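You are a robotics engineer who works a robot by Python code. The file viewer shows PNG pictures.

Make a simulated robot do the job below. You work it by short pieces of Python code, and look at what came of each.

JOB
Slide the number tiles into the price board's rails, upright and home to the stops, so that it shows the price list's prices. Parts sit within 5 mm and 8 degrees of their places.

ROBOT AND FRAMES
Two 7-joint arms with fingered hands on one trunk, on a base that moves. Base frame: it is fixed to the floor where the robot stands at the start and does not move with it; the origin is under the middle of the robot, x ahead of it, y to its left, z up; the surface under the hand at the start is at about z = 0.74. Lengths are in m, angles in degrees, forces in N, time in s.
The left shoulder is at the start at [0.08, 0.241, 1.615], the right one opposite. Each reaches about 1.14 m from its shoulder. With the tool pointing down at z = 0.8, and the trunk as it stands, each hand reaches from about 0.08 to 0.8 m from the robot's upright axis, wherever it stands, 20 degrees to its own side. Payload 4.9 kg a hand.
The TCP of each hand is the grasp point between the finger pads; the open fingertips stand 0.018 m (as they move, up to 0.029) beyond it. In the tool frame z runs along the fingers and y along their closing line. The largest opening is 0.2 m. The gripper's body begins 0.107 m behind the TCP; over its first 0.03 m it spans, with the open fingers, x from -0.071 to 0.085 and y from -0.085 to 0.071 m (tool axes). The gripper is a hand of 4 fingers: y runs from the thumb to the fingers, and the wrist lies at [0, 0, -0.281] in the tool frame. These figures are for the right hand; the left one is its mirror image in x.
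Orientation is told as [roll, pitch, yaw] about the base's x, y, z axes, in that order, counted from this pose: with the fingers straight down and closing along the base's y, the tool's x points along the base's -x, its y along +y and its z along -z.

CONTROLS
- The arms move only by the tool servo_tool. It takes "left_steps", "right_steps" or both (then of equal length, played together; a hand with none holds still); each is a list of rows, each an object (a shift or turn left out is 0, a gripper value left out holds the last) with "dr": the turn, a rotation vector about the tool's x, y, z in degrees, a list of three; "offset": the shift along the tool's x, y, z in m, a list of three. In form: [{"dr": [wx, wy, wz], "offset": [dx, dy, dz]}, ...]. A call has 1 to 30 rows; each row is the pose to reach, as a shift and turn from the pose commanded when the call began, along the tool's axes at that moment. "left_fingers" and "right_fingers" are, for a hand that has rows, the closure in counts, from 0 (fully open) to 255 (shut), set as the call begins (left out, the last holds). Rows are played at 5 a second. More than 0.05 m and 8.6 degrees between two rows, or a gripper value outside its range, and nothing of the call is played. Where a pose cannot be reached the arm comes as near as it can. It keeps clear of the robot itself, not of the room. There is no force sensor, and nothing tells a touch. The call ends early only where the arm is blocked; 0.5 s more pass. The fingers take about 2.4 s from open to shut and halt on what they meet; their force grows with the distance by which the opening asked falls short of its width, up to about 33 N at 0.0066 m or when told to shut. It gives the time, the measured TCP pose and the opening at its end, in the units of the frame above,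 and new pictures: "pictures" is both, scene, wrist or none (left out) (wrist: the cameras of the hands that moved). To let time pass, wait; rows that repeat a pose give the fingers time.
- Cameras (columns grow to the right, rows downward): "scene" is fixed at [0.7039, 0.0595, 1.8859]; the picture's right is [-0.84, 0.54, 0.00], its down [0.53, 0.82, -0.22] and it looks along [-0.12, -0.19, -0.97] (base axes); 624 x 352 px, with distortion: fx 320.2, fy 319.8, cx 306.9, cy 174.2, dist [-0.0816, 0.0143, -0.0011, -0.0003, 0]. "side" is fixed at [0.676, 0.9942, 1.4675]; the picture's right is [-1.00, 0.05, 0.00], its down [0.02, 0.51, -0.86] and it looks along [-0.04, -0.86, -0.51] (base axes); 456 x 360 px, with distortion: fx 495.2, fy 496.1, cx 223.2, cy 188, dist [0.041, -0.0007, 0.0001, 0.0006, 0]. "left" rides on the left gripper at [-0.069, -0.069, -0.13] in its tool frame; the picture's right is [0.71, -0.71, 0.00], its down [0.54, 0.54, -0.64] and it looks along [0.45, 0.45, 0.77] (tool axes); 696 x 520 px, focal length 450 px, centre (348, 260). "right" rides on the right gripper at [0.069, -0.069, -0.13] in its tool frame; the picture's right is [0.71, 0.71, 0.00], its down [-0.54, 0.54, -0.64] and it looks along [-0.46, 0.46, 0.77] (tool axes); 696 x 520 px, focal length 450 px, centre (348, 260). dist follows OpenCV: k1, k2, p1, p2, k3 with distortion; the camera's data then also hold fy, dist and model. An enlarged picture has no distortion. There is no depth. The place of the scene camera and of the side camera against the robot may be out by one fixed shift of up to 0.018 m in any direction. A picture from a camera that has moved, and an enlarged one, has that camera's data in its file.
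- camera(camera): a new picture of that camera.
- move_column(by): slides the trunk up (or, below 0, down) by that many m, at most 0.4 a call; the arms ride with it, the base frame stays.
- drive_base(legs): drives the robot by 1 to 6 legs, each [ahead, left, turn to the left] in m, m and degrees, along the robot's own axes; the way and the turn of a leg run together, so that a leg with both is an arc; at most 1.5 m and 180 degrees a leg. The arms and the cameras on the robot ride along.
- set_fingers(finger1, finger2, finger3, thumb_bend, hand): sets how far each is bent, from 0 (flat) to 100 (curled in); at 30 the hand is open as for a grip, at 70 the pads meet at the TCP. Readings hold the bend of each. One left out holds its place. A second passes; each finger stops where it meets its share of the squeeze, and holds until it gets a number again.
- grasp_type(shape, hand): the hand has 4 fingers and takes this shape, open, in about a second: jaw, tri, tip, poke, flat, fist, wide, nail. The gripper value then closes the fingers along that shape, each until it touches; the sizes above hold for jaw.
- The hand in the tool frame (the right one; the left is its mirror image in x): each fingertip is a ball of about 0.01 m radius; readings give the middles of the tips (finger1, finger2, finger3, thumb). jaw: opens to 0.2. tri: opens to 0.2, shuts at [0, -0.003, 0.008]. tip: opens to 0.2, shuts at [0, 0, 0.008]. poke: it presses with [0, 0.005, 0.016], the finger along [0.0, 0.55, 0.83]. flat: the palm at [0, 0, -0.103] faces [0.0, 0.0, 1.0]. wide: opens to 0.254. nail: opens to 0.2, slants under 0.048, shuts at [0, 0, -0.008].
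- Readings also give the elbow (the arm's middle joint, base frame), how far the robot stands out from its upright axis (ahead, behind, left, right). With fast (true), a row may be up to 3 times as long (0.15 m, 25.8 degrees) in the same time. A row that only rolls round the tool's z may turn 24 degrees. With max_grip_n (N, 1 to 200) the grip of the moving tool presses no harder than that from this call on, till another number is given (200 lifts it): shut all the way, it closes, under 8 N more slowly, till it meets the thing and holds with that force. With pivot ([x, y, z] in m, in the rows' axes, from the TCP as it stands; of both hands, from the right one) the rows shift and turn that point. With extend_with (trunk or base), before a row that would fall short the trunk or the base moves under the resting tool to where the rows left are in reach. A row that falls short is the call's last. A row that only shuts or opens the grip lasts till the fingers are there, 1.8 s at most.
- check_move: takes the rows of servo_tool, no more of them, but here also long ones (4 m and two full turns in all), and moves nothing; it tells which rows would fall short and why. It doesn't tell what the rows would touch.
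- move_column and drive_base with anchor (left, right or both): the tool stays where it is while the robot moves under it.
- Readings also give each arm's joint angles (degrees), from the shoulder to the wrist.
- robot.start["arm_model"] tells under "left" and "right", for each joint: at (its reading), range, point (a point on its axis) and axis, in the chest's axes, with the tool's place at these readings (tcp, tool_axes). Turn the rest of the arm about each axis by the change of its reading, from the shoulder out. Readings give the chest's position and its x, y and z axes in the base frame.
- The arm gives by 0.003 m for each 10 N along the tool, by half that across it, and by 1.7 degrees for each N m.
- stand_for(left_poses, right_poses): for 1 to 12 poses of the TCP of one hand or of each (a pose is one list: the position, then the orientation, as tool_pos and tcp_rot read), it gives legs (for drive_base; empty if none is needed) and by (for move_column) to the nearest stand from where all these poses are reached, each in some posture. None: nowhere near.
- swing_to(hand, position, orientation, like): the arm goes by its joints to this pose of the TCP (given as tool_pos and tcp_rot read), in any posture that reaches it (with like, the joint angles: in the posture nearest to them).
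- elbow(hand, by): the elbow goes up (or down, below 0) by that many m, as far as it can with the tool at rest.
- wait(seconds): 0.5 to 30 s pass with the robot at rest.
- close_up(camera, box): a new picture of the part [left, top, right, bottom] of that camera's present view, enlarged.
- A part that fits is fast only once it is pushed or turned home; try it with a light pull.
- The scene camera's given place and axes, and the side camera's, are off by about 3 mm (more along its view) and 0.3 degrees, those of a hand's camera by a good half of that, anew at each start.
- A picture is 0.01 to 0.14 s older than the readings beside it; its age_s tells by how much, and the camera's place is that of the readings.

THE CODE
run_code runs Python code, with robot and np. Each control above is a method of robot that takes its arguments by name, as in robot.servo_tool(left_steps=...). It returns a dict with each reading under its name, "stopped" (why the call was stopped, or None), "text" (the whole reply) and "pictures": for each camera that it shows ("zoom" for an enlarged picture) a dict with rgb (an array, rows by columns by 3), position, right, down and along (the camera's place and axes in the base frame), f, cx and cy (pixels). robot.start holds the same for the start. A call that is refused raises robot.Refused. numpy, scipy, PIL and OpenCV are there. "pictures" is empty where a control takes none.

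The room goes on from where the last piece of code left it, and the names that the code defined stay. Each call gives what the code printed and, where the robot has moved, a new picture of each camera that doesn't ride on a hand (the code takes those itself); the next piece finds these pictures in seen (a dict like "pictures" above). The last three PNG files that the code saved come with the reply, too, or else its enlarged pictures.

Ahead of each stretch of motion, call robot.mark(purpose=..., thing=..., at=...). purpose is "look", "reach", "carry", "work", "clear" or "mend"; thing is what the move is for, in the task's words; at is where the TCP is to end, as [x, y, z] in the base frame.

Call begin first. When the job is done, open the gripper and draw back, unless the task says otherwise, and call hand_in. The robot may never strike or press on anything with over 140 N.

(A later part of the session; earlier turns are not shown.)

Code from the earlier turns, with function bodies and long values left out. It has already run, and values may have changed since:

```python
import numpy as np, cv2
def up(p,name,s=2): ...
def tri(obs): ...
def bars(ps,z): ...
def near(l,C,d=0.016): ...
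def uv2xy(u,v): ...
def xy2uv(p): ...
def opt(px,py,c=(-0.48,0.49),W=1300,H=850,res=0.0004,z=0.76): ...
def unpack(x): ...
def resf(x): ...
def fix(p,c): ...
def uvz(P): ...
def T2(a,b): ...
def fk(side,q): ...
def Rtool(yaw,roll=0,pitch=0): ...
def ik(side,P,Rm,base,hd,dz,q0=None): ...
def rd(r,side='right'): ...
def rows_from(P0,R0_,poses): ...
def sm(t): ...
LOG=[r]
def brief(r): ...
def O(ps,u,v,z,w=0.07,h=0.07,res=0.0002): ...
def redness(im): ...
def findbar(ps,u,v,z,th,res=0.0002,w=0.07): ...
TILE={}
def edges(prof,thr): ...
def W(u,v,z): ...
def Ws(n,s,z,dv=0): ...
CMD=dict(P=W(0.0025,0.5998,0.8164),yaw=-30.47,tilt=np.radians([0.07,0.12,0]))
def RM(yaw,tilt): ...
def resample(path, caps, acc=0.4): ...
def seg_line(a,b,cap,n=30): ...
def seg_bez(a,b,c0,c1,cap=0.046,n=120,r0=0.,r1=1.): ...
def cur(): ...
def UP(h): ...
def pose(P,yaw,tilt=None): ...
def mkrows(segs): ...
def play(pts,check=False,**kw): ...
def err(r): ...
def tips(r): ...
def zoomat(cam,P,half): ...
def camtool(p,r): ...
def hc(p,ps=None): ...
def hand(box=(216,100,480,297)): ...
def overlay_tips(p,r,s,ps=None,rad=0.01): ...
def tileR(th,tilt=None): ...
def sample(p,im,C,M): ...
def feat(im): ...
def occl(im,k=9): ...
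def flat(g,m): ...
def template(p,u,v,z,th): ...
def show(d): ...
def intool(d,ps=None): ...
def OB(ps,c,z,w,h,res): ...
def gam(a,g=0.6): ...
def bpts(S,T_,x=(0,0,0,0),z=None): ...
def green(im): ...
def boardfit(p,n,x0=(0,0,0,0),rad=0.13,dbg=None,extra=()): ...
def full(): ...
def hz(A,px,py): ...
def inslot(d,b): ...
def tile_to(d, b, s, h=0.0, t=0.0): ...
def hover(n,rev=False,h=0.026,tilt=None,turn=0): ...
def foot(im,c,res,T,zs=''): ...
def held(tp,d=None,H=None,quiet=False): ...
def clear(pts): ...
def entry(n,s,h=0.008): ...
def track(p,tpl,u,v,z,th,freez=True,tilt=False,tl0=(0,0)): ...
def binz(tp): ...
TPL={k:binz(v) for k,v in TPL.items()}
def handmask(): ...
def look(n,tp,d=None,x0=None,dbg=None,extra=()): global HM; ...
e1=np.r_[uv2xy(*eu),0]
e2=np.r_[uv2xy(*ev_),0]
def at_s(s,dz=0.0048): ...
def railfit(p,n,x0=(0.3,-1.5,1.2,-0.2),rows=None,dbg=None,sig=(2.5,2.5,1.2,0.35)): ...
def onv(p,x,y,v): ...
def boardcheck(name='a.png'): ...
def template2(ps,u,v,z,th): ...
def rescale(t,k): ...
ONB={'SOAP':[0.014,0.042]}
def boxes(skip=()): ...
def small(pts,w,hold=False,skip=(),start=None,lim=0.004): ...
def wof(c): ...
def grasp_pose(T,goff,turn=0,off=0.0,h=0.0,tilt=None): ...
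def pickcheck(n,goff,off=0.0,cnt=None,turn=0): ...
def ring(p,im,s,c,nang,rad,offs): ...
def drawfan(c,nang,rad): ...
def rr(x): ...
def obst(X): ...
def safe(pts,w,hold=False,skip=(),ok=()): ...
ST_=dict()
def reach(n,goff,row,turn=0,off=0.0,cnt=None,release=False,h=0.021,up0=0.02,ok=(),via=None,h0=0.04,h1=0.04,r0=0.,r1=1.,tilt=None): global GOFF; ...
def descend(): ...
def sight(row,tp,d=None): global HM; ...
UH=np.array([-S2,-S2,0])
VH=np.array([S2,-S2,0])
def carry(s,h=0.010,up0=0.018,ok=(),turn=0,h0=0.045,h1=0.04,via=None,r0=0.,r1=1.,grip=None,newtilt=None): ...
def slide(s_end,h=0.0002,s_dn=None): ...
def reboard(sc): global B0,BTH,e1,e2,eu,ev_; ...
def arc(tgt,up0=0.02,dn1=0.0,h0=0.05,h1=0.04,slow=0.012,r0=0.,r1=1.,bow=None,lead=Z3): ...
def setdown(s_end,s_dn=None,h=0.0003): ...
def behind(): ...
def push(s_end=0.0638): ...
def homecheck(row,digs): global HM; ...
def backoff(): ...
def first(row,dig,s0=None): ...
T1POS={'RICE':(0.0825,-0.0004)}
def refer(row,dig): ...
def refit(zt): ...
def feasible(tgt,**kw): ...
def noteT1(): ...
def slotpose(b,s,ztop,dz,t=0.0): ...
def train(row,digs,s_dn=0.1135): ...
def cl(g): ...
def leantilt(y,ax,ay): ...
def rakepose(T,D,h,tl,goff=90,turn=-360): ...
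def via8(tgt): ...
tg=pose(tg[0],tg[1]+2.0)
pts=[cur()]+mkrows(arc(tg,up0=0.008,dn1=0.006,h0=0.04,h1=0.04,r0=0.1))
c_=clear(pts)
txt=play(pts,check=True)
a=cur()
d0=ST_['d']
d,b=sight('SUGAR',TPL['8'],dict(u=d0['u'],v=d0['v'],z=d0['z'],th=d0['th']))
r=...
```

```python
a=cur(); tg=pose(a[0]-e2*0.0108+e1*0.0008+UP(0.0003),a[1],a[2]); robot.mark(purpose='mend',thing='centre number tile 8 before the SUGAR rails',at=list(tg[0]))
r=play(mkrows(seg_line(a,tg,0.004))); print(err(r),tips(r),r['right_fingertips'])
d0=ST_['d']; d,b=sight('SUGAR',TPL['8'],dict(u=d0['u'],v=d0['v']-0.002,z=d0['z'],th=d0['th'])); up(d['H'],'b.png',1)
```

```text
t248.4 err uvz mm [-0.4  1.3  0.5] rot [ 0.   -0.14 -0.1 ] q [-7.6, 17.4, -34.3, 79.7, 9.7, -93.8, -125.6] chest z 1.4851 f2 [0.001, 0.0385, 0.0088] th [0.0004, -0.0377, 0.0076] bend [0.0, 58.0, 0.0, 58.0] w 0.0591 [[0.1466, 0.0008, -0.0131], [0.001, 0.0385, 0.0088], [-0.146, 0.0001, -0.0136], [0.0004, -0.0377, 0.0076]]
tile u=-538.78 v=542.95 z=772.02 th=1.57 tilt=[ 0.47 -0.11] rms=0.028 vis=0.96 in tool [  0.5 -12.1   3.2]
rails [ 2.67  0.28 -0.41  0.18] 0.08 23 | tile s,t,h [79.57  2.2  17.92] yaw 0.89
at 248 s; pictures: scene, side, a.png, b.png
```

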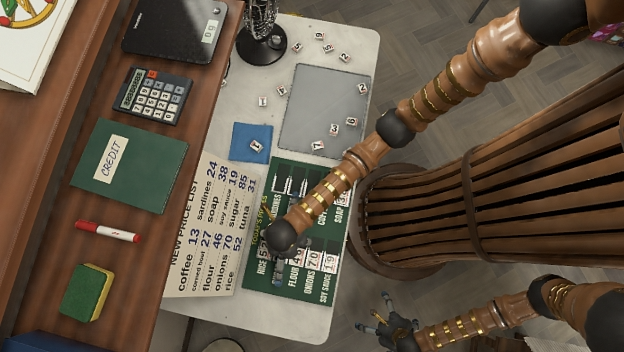

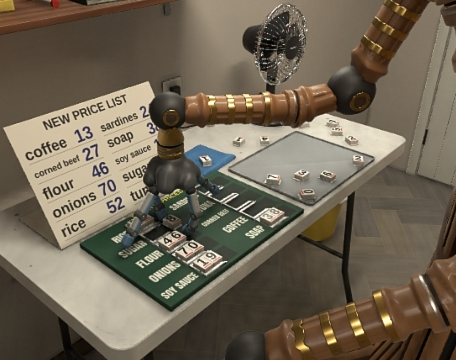

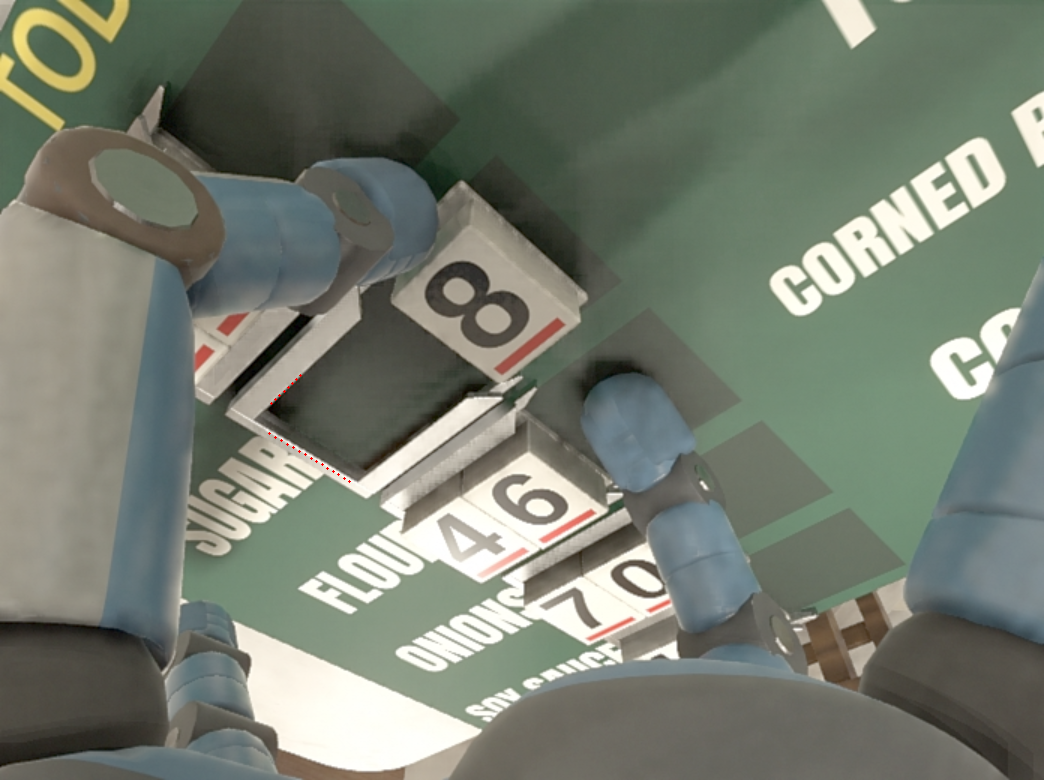

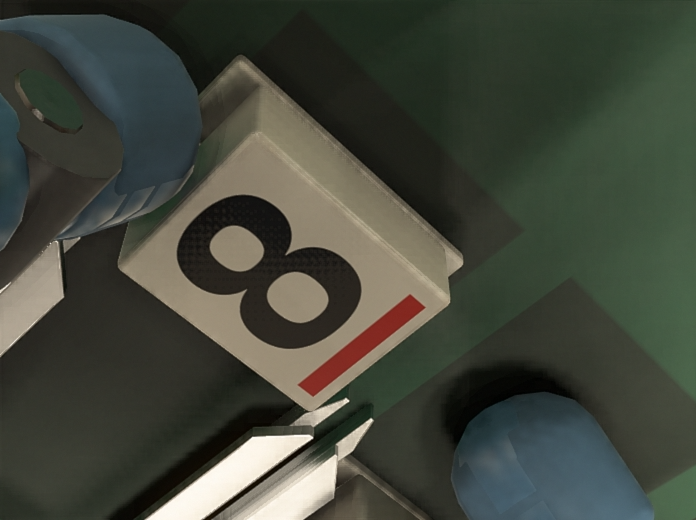

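```python
a=cur(); p1=pose(a[0]-e2*0.0019,a[1],a[2]); p2=pose(a[0]+e2*0.002+UP(0.006),a[1],a[2]); p3=pose(a[0]+e2*0.005+UP(0.019),a[1],a[2])
r=play([p1,p1,p2,p3]); print(err(r),tips(r))
d0=ST_['d']; d,b=sight('SUGAR',TPL['8'],dict(u=d0['u'],v=d0['v']-0.002,z=d0['z'],th=d0['th'])); up(d['H'],'b.png',1)
```

```text
t249.7 err uvz mm [ 0.7 -0.1  1.9] rot [ 0.01 -0.28 -0.1 ] q [-7.2, 17.8, -34.1, 81.9, 9.9, -96.3, -125.8] chest z 1.485 f2 [0.001, 0.0385, 0.0088] th [0.0004, -0.0377, 0.0076] bend [0.0, 58.0, 0.0, 58.0] w 0.0588
tile u=-539.52 v=541.85 z=770.89 th=1.85 tilt=[ 0.44 -0.19] rms=0.031 vis=0.96 in tool [-0.4 -6.  23.4]
rails [ 0.98  0.91 -0.04  0.17] 0.21 22 | tile s,t,h [80.5   0.45 16.43] yaw 1.18
at 250 s; pictures: scene, side, a.png, b.png
```

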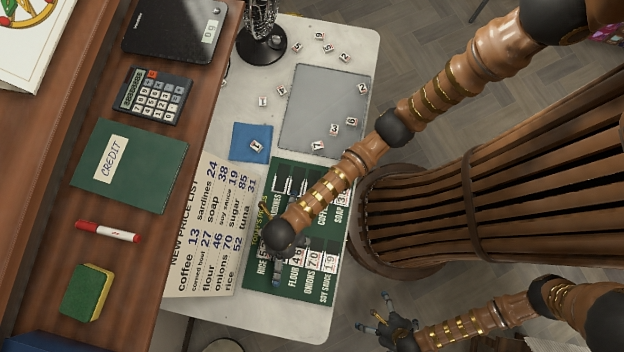

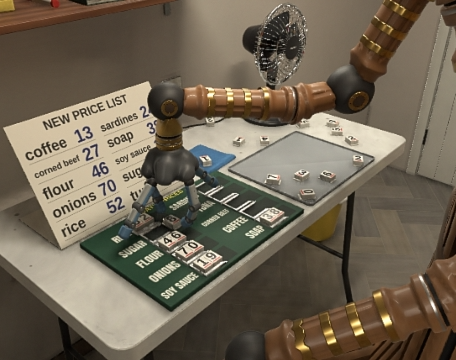

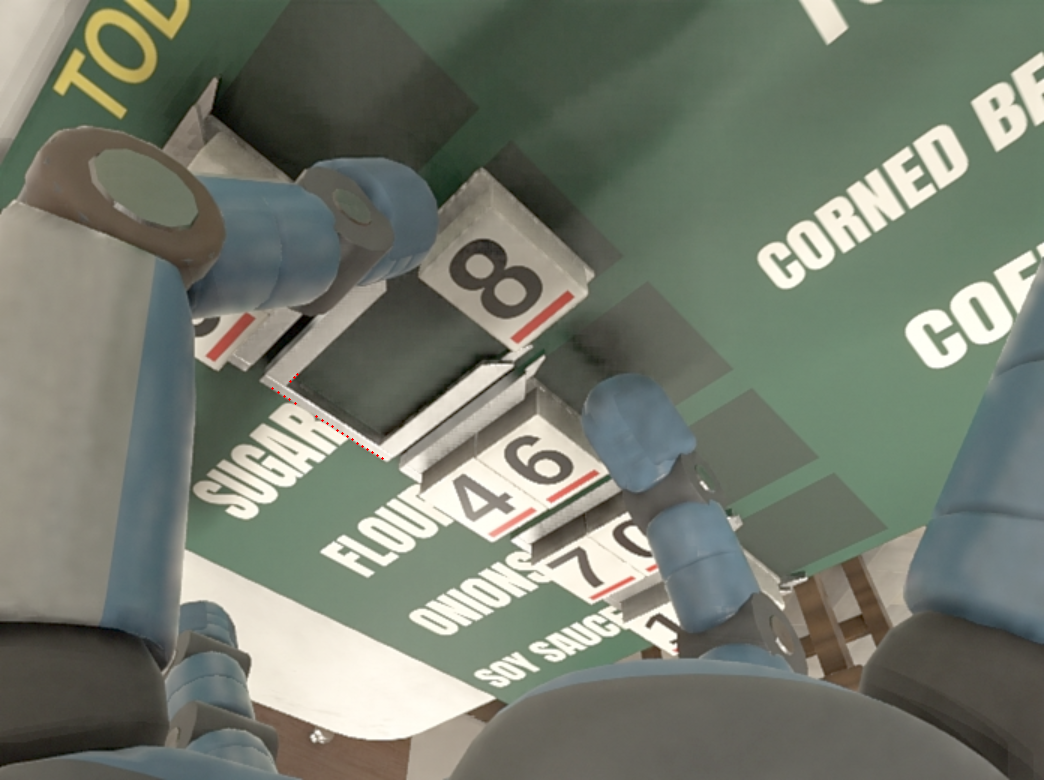

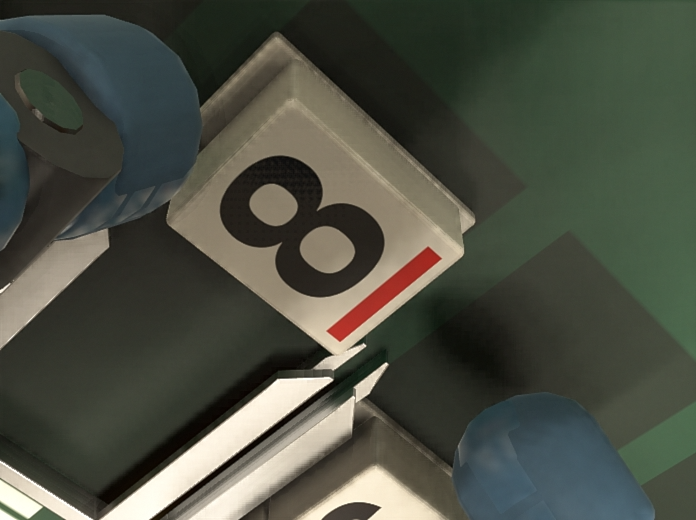

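```python
noteT1()
assert feasible(grasp_pose(TILE['5b'],-90,0,0,0.021),up0=0.004,h0=0.04,h1=0.04)
d=reach('5b',-90,'SUGAR',up0=0.004); up(d['H'],'b.png',1); descend(); up(ST_['d']['H'],'c.png',1)
```

```text
SUGAR (np.float64(0.08049800714439646), np.float64(0.0004541927953758143))
21 every row is in reach
rows 19 big {'sign': (0.048, 7), 'fanbase': (0.039, 15)} small {}
t254.3 err uvz mm [-0.  -0.1 -1.6] rot [ 0.38 -0.17  0.05] q [45.4, 8.1, 11.3, 89.8, -1.4, -98.0, -76.9] chest z 1.4854 f2 [0.0004, 0.0315, 0.0075] th [-0.0002, -0.0321, 0.0081] bend [0.0, 61.0, 0.0, 61.0] w 0.0447 [0.1466, 0.0008, -0.0131]
tile u=219.80 v=536.92 z=757.85 th=34.42 tilt=[-0.52 -0.45] rms=0.074 vis=0.91 in tool [ 2.6  0.7 23.5]
against the map -2.6 -0.9 1.5 -0.2
t255.9 err uvz mm [-1.   0.4 -0. ] rot [0.12 0.08 0.28] q [45.0, 7.4, 11.2, 87.9, -1.4, -95.3, -76.4] chest z 1.4854 f2 [0.0004, 0.0315, 0.0075] th [-0.0002, -0.0321, 0.0081] bend [0.0, 61.0, 0.0, 61.0] w 0.0447
tile u=221.85 v=537.10 z=757.56 th=34.12 tilt=[-0.44 -0.12] rms=0.067 vis=0.91 in tool [-1.8 -1.   4. ]
at 256 s; pictures: scene, side, b.png, c.png
```

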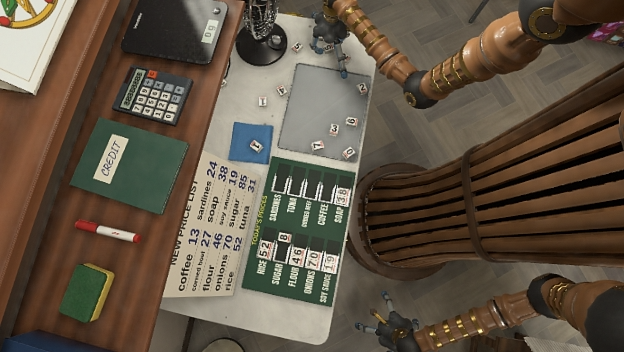

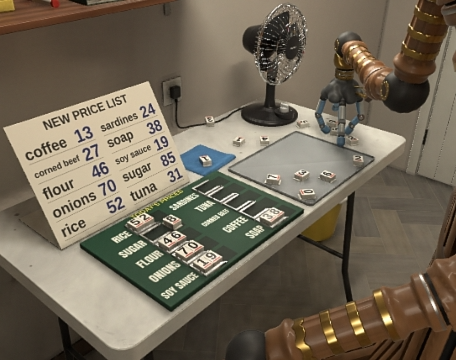

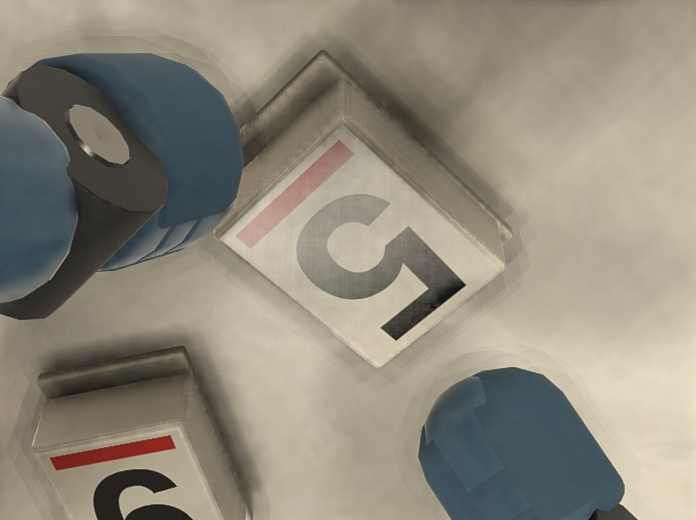

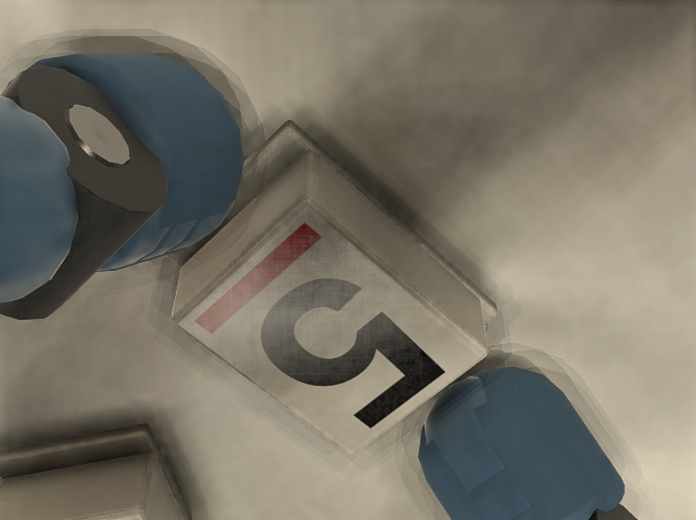

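```python
assert feasible(entry('SUGAR',0.114,0.010),up0=0.018,dn1=0.006,h0=0.045,h1=0.04)
d,b=carry(0.114); up(d['H'],'b.png',1)
refer('SUGAR','8')
```

```text
21 every row is in reach
rows 22 big {} small {} {}
t261.2 err uvz mm [-1.7 -1.  -0.1] rot [-0.28  0.14 -0.  ] q [-2.3, 15.5, -36.1, 83.6, 8.8, -96.2, 52.4] chest z 1.4861 f2 [0.0002, 0.0245, 0.0076] th [-0.0005, -0.0251, 0.0073] bend [26.0, 64.0, 26.0, 63.0] w 0.0346
[[0.1402, 0.0002, -0.0104], [0.0002, 0.0245, 0.0076], [-0.1397, -0.001, -0.0103], [-0.0005, -0.0251, 0.0073]]
tile u=-503.57 v=541.11 z=781.79 th=0.39 tilt=[0.25 0.53] rms=0.048 vis=0.91 in tool [-2.1 -0.3  3.1]
rails [ 1.36 -1.61  1.68  0.06] 0.11 16 | tile s,t,h [116.08   1.89  25.61] yaw -0.17
first tile 8 s,t,h [81.45  1.56 15.91] yaw 1.2 rms 0.028 vis 0.96
board from first tile [ 2.31 -0.48  1.19  0.  ] held tile [115.13   0.82  26.1 ]
at 263 s; pictures: scene, side, a.png, b.png, c.png
```

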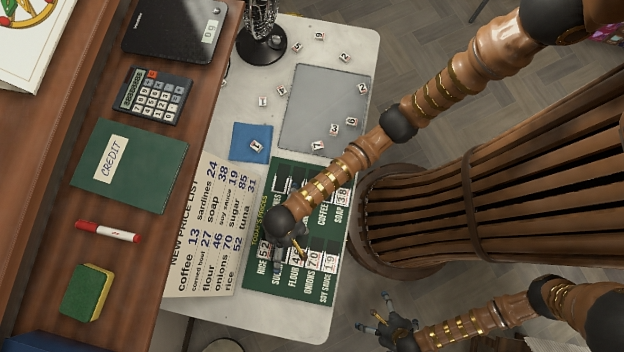

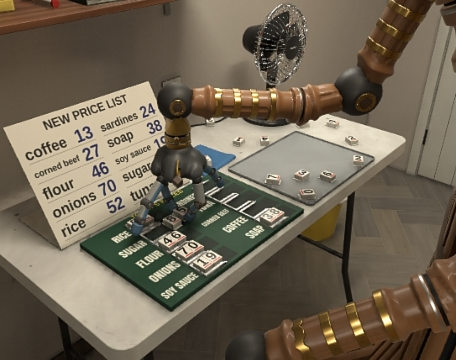

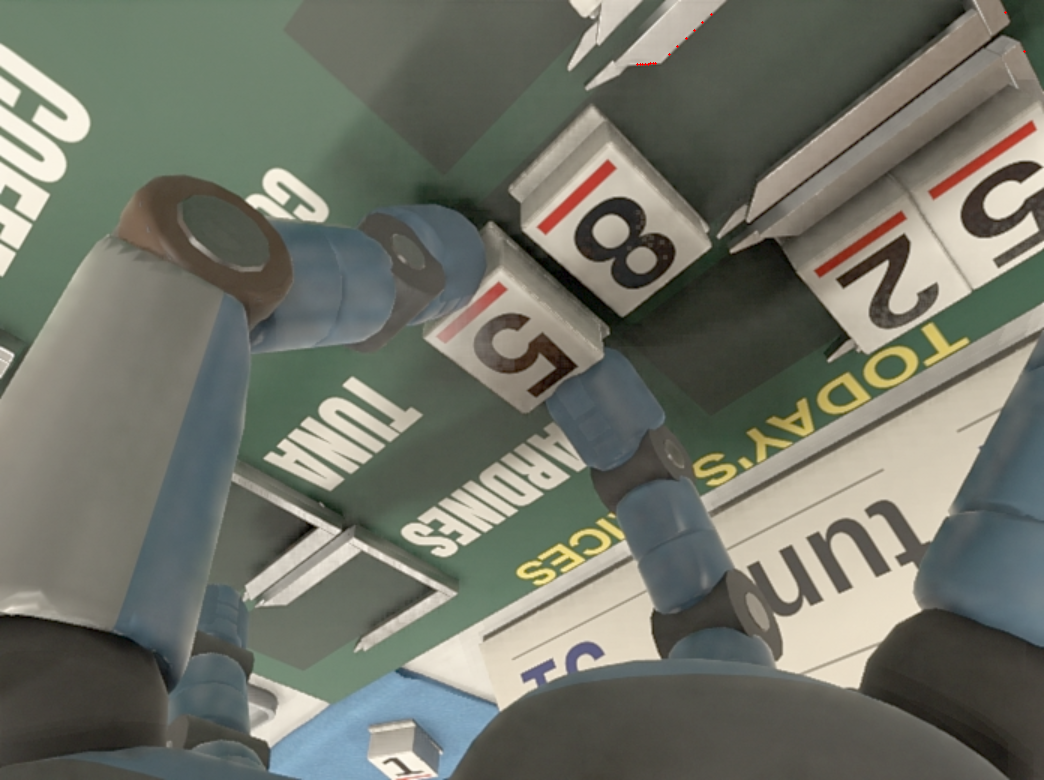

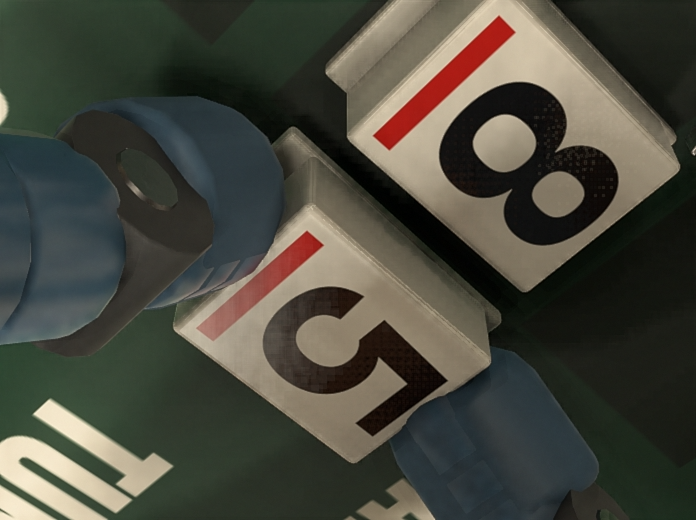

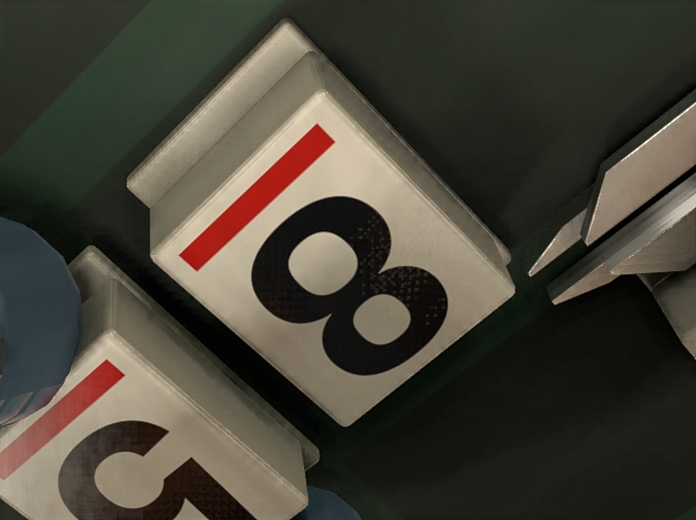

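```python
T1POS['SUGAR']=(0.081,0.001); refer('SUGAR','8')
train('SUGAR','85',s_dn=0.1125)
```

```text
first tile 8 s,t,h [80.5   0.46 16.39] yaw 1.3 rms 0.028 vis 0.96
board from first tile [ 1.81 -1.02  1.18  0.  ] held tile [115.63   1.37  26.11]
t264.5 err uvz mm [-1.1  0.4  0.7] rot [-0.    0.14 -0.21] q [-6.4, 18.9, -36.2, 78.2, 11.0, -93.5, 55.8] chest z 1.4857 f2 [0.0002, 0.0245, 0.0076] th [-0.0005, -0.0251, 0.0073] bend [1.0, 64.0, 1.0, 63.0] w 0.1283
tile u=-537.75 v=539.39 z=772.49 th=0.49 tilt=[0.15 0.45] rms=0.047 vis=0.91 in tool [-2.1 -0.3  3. ]
rails [ 1.52 -1.54  1.23  0.11] 0.11 35 | tile s,t,h [81.72  0.44 16.76] yaw -0.12
first tile 8 s,t,h [53.56  0.69 16.08] yaw -0.2 rms 0.024 vis 0.96
refit [ 1.49 -1.51  0.91  0.03] 0.15 35 tile [81.76  0.42 17.08] -0.04
t266.3 err uvz mm [-0.5 -0.4  0.5] rot [ 0.21 -0.21  0.1 ] q [-2.6, 15.0, -35.5, 82.9, 8.8, -94.9, 51.9] chest z 1.4856 f2 [0.0003, 0.0321, 0.0078] th [0.0, -0.0324, 0.0084] bend [0.0, 61.0, 0.0, 61.0] w 0.045
tile u=-538.33 v=539.73 z=772.46 th=0.29 tilt=[-0.29  0.06] rms=0.043 vis=0.91 in tool [31.6  0.7  3.9]
rails [ 1.04 -1.04  1.34 -0.01] 0.07 6 | tile s,t,h [81.62  0.3  16.62] yaw -0.21
refit [ 1.12 -1.12  1.56 -0.  ] 0.04 6 tile [81.54  0.37 16.4 ] -0.22
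t269.3 err uvz mm [0.8 1.  0.9] rot [-0.07  0.07 -0.  ] q [-8.7, 20.6, -35.7, 75.9, 11.9, -92.9, 57.2] chest z 1.4856 [[0.1452, 0.0, -0.0118], [-0.0014, 0.0122, 0.0082], [-0.1458, -0.0003, -0.0134], [0.0003, -0.0121, 0.008]]
rails [ 0.41 -1.12  1.56  0.13] 0.14 43
8 s,t,h [14.6   0.48 17.01] yaw -0.1 rms 0.026
5 s,t,h [42.73  0.29 17.07] yaw -0.2 rms 0.05
at 269 s; pictures: scene, side, b.png, c.png, a.png
```

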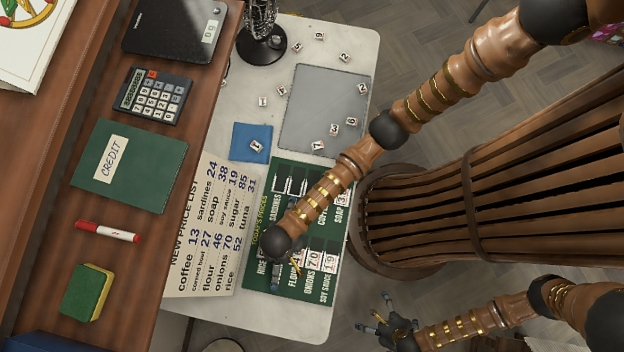

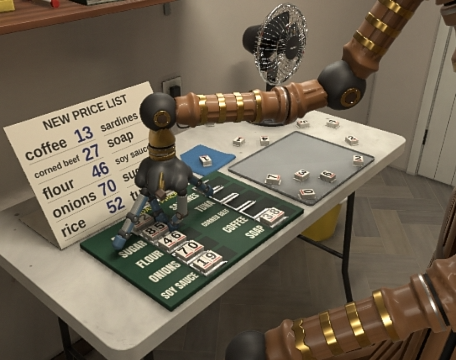

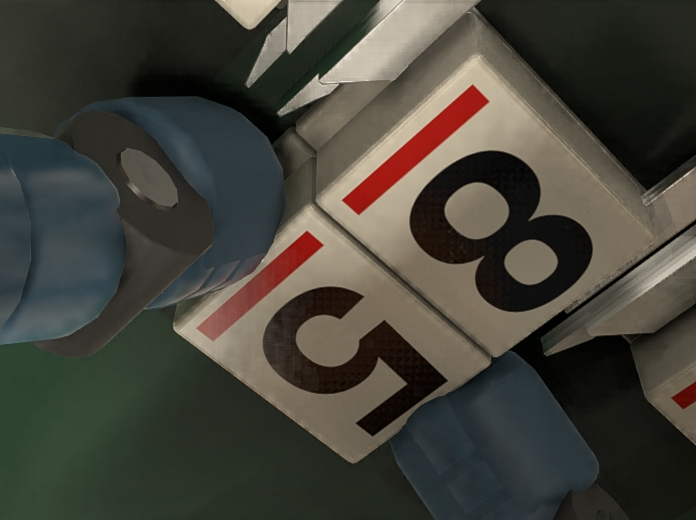

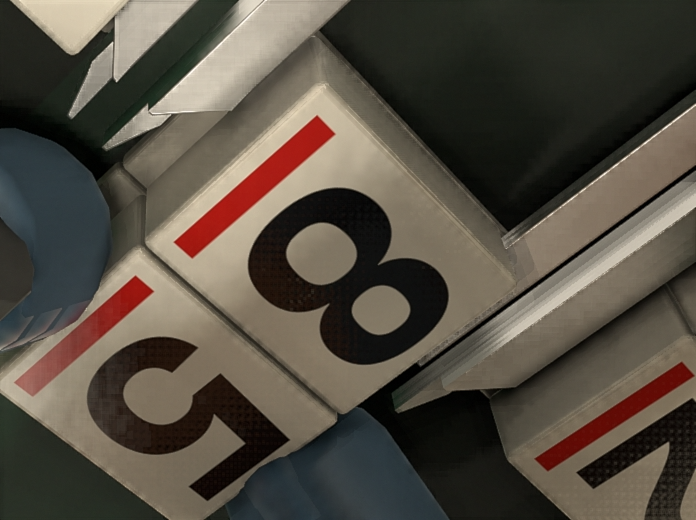

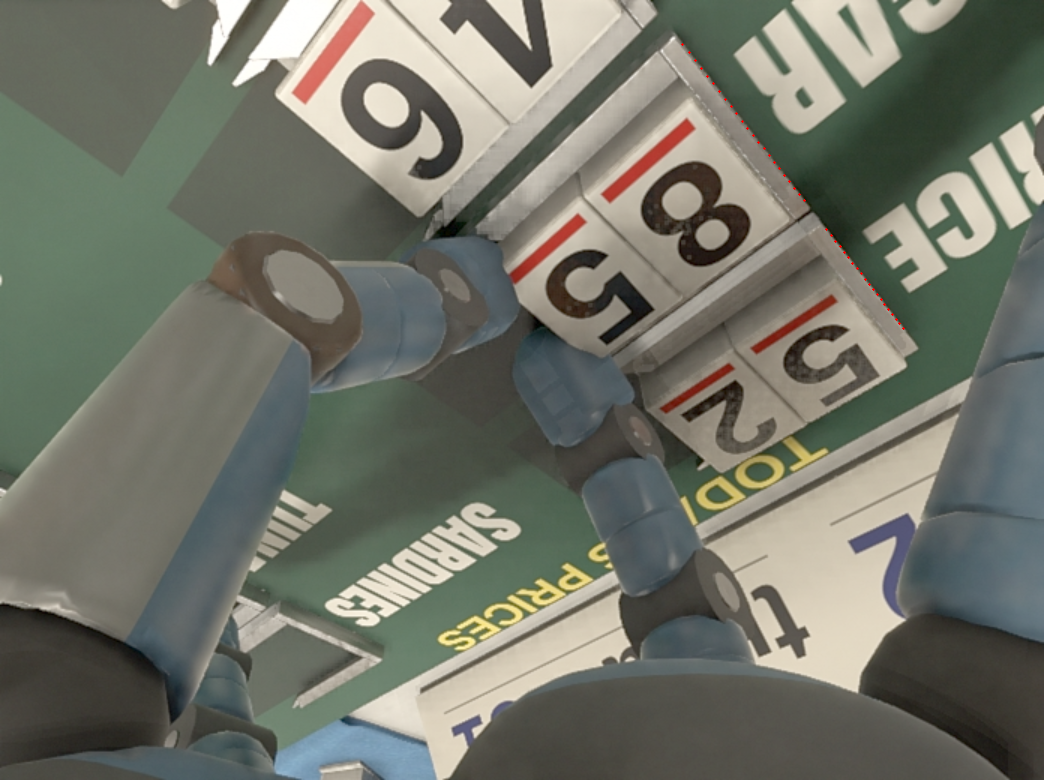

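```python
print(pickcheck('1a',-180),pickcheck('3b',-90))
a=cur(); back=pose(a[0]+e1*0.004+UP(0.016),a[1]); tgt=grasp_pose(TILE['1a'],-180,0,0,0.021)
def via1(t): return seg_bez(cur(),t,UP(0.06)+UH*0.20-VH*0.02,UP(0.06)-VH*0.10+UH*0.03)
sv=dict(CMD); CMD.update(P=back[0]); pts=mkrows(via1(tgt)); print(len(pts),clear(pts),small(pts[2:],wof(208),start=pts[1],lim=0.008)); CMD.update(sv)
print(play([back]+pts,check=True)[:100])
```

```text
({'cloth': (-2.9, 'th', 1)}, {}) ({}, {})
13 {'sign': (0.032, 13)} {}
every row is in reach
right fingertips at the last pose, as now bent (base frame): [[0.63, -0.203, 0
at 269 s; pictures: scene, side
```

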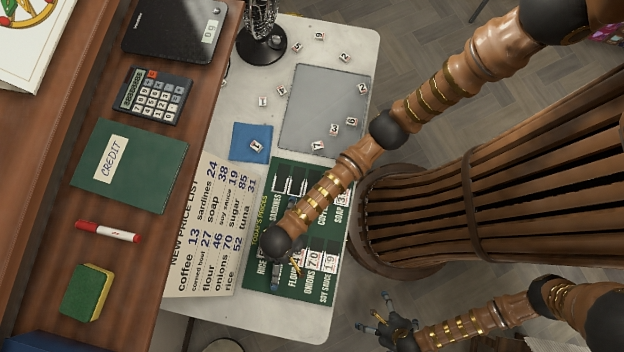

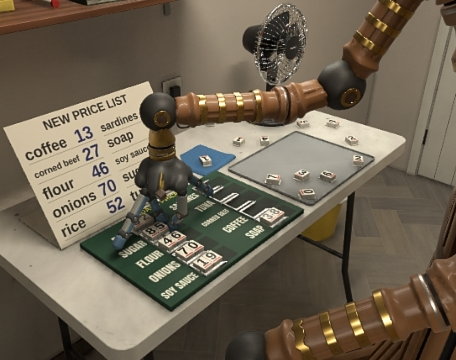

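```python
r=backoff()
d=reach('1a',-180,'COFFEE',via=via1); up(d['H'],'b.png',1); up(full(),'a.png',1); up(zoomat('side',W(-0.239,0.719,0.76),38),'c.png',2)
```

```text
rows 11 big {'sign': (0.032, 11)} small {}
t273.5 err uvz mm [-0.2 -0.4  1.7] rot [ 0.16 -0.16 -0.2 ] q [23.1, 18.5, -28.2, 78.7, 8.8, -94.8, -45.1] chest z 1.485 f2 [0.0007, 0.0288, 0.0083] th [0.0, -0.0276, 0.0078] bend [0.0, 62.0, 0.0, 63.0] w 0.0366 [0.1452, 0.0, -0.0118]
tile u=-239.47 v=719.29 z=759.07 th=154.49 tilt=[0.19 0.31] rms=0.047 vis=0.91 in tool [ 0.4  0.6 26. ]
against the map -0.7 -0.1 -1.0 0.1
at 273 s; pictures: scene, side, b.png, a.png, c.png
```

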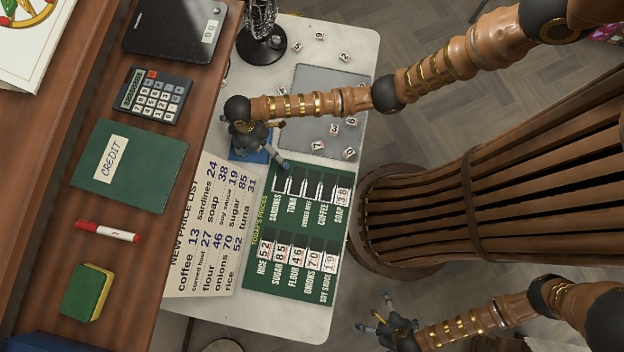

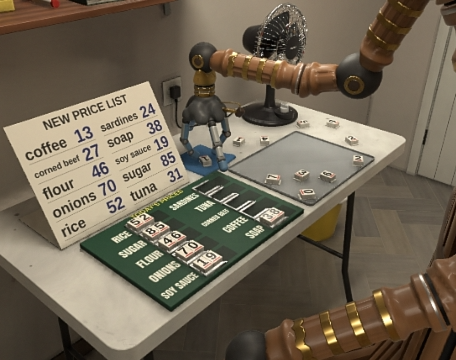

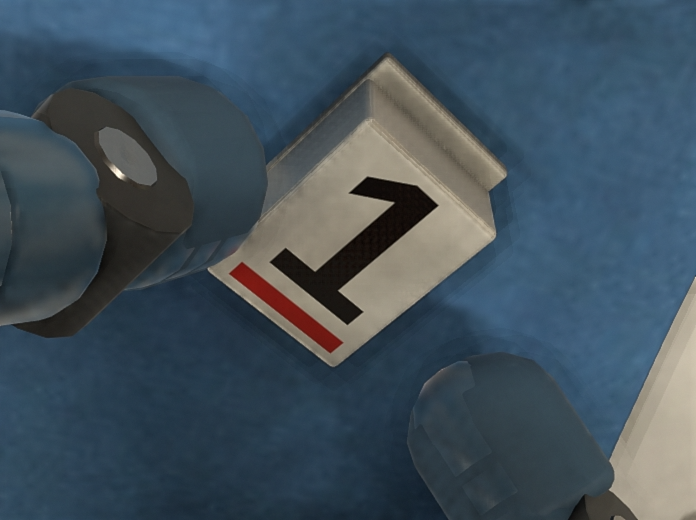

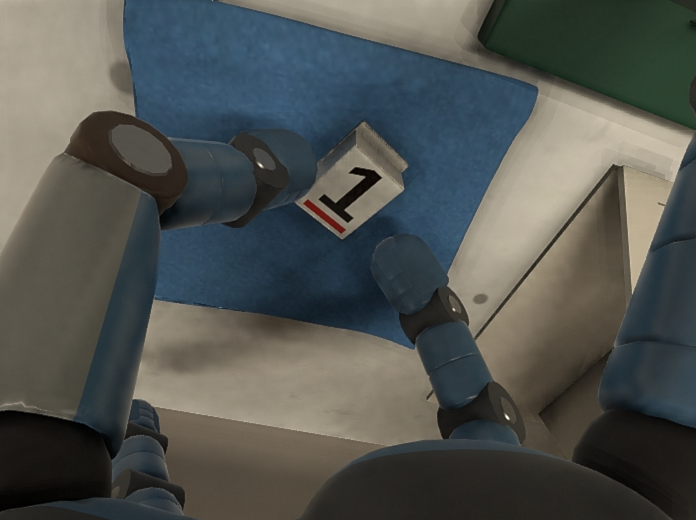

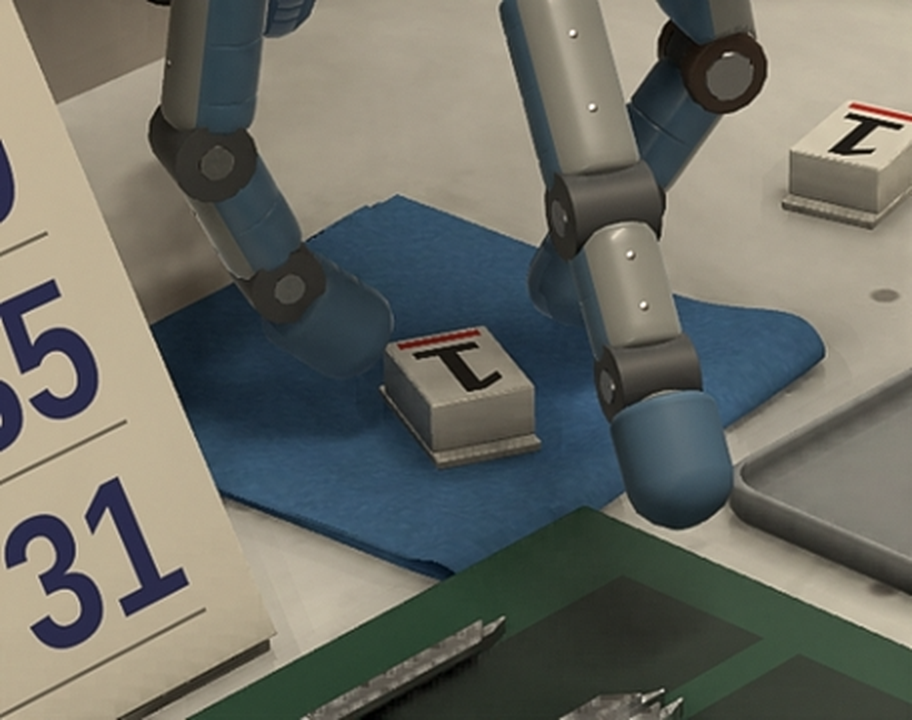

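```python
descend(); up(ST_['d']['H'],'b.png',1)
def via1c(tgt):
    a=cur(); a1=(a[0]+UP(0.022),a[1],a[2]); b1=(tgt[0]+UP(0.006),tgt[1],tgt[2])
    return seg_line(a,a1,0.012)+seg_bez(a1,b1,UP(0.05)-VH*0.12+UH*0.03,UP(0.05),r0=0.05,r1=1.0)+seg_line(b1,tgt,0.012)
tg=entry('COFFEE',0.084,0.010); pts=[cur()]+mkrows(via1c(tg)); print(len(pts),clear(pts),small(pts[4:],wof(223),True,skip=('1a',),start=pts[3],lim=0.008)); print(play(pts,check=True)[:200])
```

```text
t274.8 err uvz mm [-0.3  0.   1.3] rot [ 0.13 -0.06  0.01] q [22.5, 18.9, -28.3, 75.2, 9.0, -91.9, -45.0] chest z 1.485 f2 [0.0007, 0.0288, 0.0083] th [0.0, -0.0276, 0.0078] bend [0.0, 62.0, 0.0, 63.0] w 0.0366
tile u=-238.13 v=717.93 z=759.92 th=154.62 tilt=[0.26 0.24] rms=0.044 vis=0.91 in tool [ 0.6 -1.8  3.9]
26 {'sign': (0.031, 1)} {'rail COFFEE-1': (7.9, 'tile', 22), 'rail COFFEE1': (7.9, 'tile', 22)}
every row is in reach
right fingertips at the last pose, as now bent (base frame): [[0.622, -0.193, 0.797], [0.499, -0.111, 0.777], [0.414, 0.011, 0.798], [0.538, -0.071, 0.777]]
at 275 s; pictures: scene, side, b.png
```

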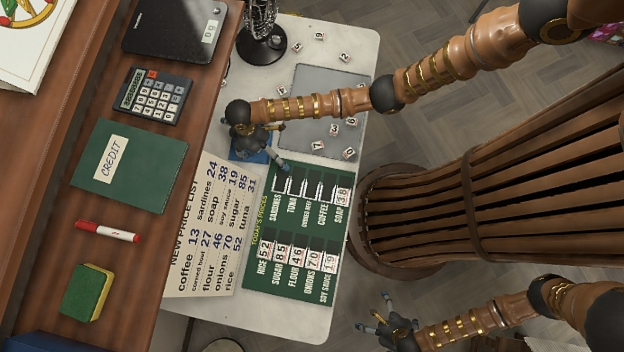

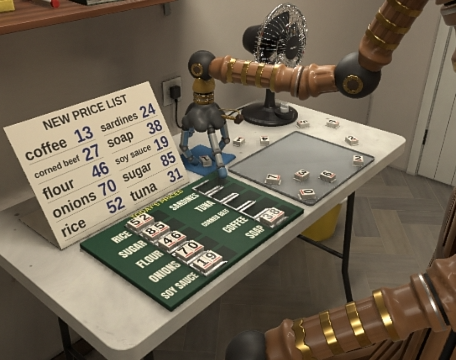

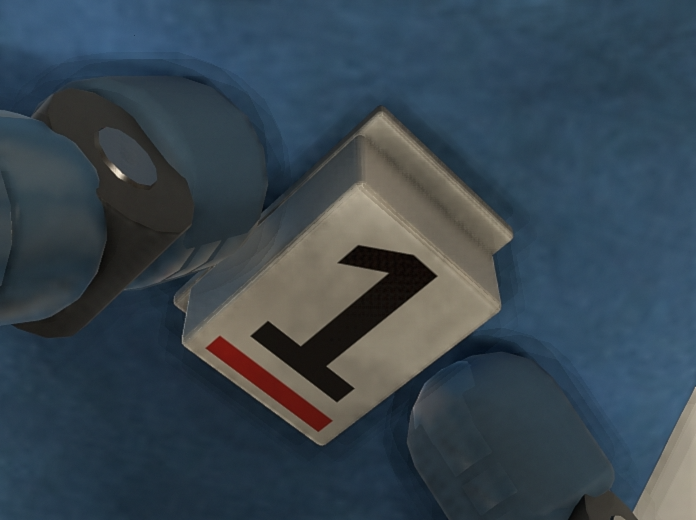

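```python
d,b=carry(0.084,via=via1c); up(d['H'],'b.png',1); print('hold width',LOG[-1]['right_gripper_width'])
```

```text
rows 26 big {'sign': (0.031, 1)} small {} {'cloth': (-1.3, 'th', 1)}
t282.0 err uvz mm [-0.7  0.  -0.5] rot [ 0.21  0.07 -0.1 ] q [78.1, -46.0, -51.1, 113.6, -34.3, -82.2, 72.1] chest z 1.4848 f2 [-0.0001, 0.022, 0.008] th [0.0005, -0.0225, 0.007] bend [21.0, 65.0, 21.0, 65.0] w 0.0256
[[0.1401, -0.0001, -0.0098], [-0.0001, 0.022, 0.008], [-0.1388, -0.0002, -0.0094], [-0.0001, -0.0222, 0.0081]]
tile u=-302.54 v=431.65 z=781.50 th=0.79 tilt=[ 0.09 -0.17] rms=0.041 vis=0.91 in tool [ 0.7 -0.6  3.4]
rails [-1.19 -0.97  1.85 -0.03] 0.13 61 | tile s,t,h [85.87  2.27 25.14] yaw 0.32
hold width 0.0256
at 283 s; pictures: scene, side, a.png, b.png
```

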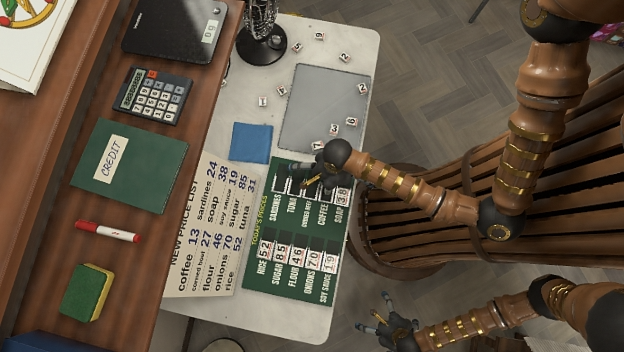

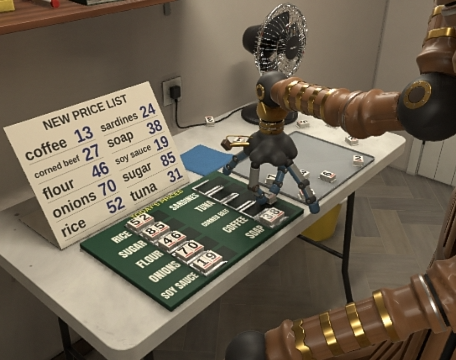

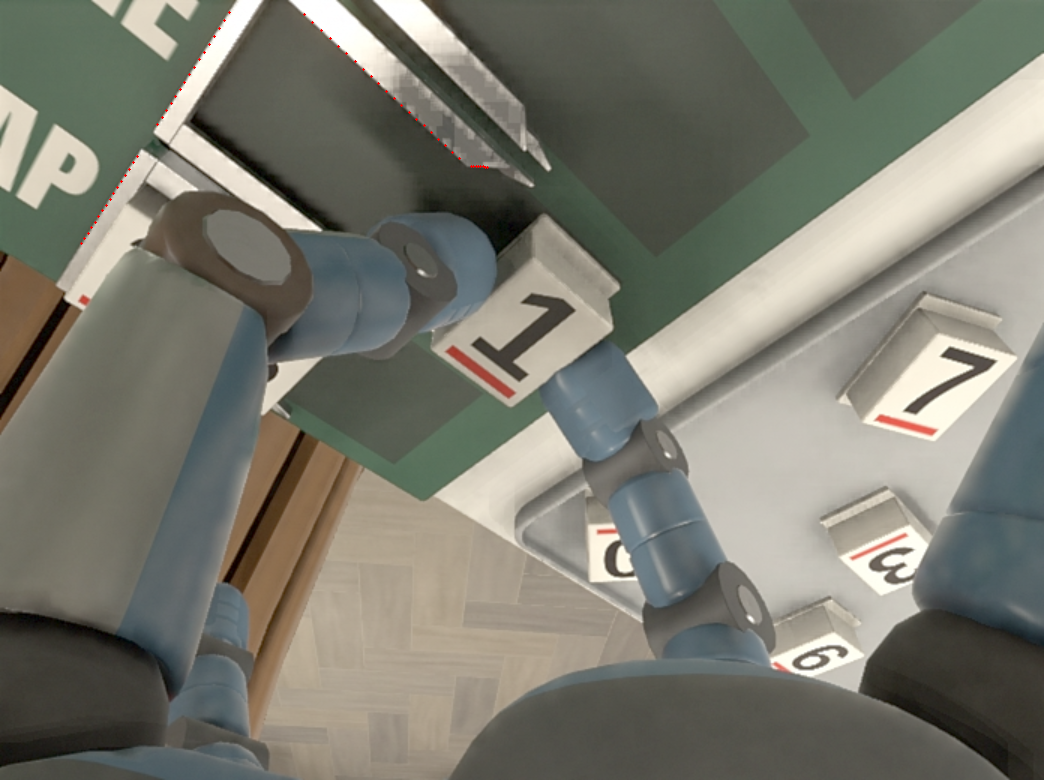

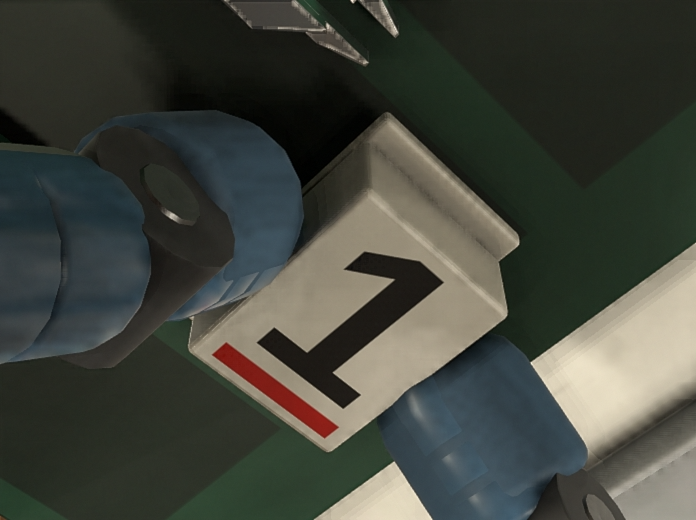

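```python
print('elbow',uvz(np.array(LOG[-1]['right_elbow'])))
setdown(0.0815); noteT1(); print('elbow',uvz(np.array(LOG[-1]['right_elbow'])))
feasible(grasp_pose(TILE['3b'],-90,0,0,0.021),up0=0.02,h0=0.025,h1=0.025); up(ST_['d']['H'],'b.png',1)
```

```text
elbow [-0.3975  0.0383  1.1559]
t283.8 err uvz mm [-0.7 -0.2 -1.5] rot [0.14 0.14 0.32] q [77.8, -46.0, -50.7, 112.3, -34.2, -81.0, 72.8] chest z 1.4848 f2 [-0.0001, 0.022, 0.008] th [-0.0001, -0.0222, 0.0081] bend [0.0, 65.0, 7.0, 65.0] w 0.1281
tile u=-306.83 v=429.29 z=773.10 th=0.46 tilt=[ 0.46 -0.07] rms=0.040 vis=0.91 in tool [ 0.7 -0.6  3.4]
rails [-0.79 -0.88  2.47 -0.27] 0.15 49 | tile s,t,h [81.17 -0.09 16.13] yaw 0.23
COFFEE (np.float64(0.08116596080962671), np.float64(-9.055870055300429e-05))
elbow [-0.397   0.0375  1.1558]
9 every row is in reach
at 284 s; pictures: scene, side, a.png, b.png
```

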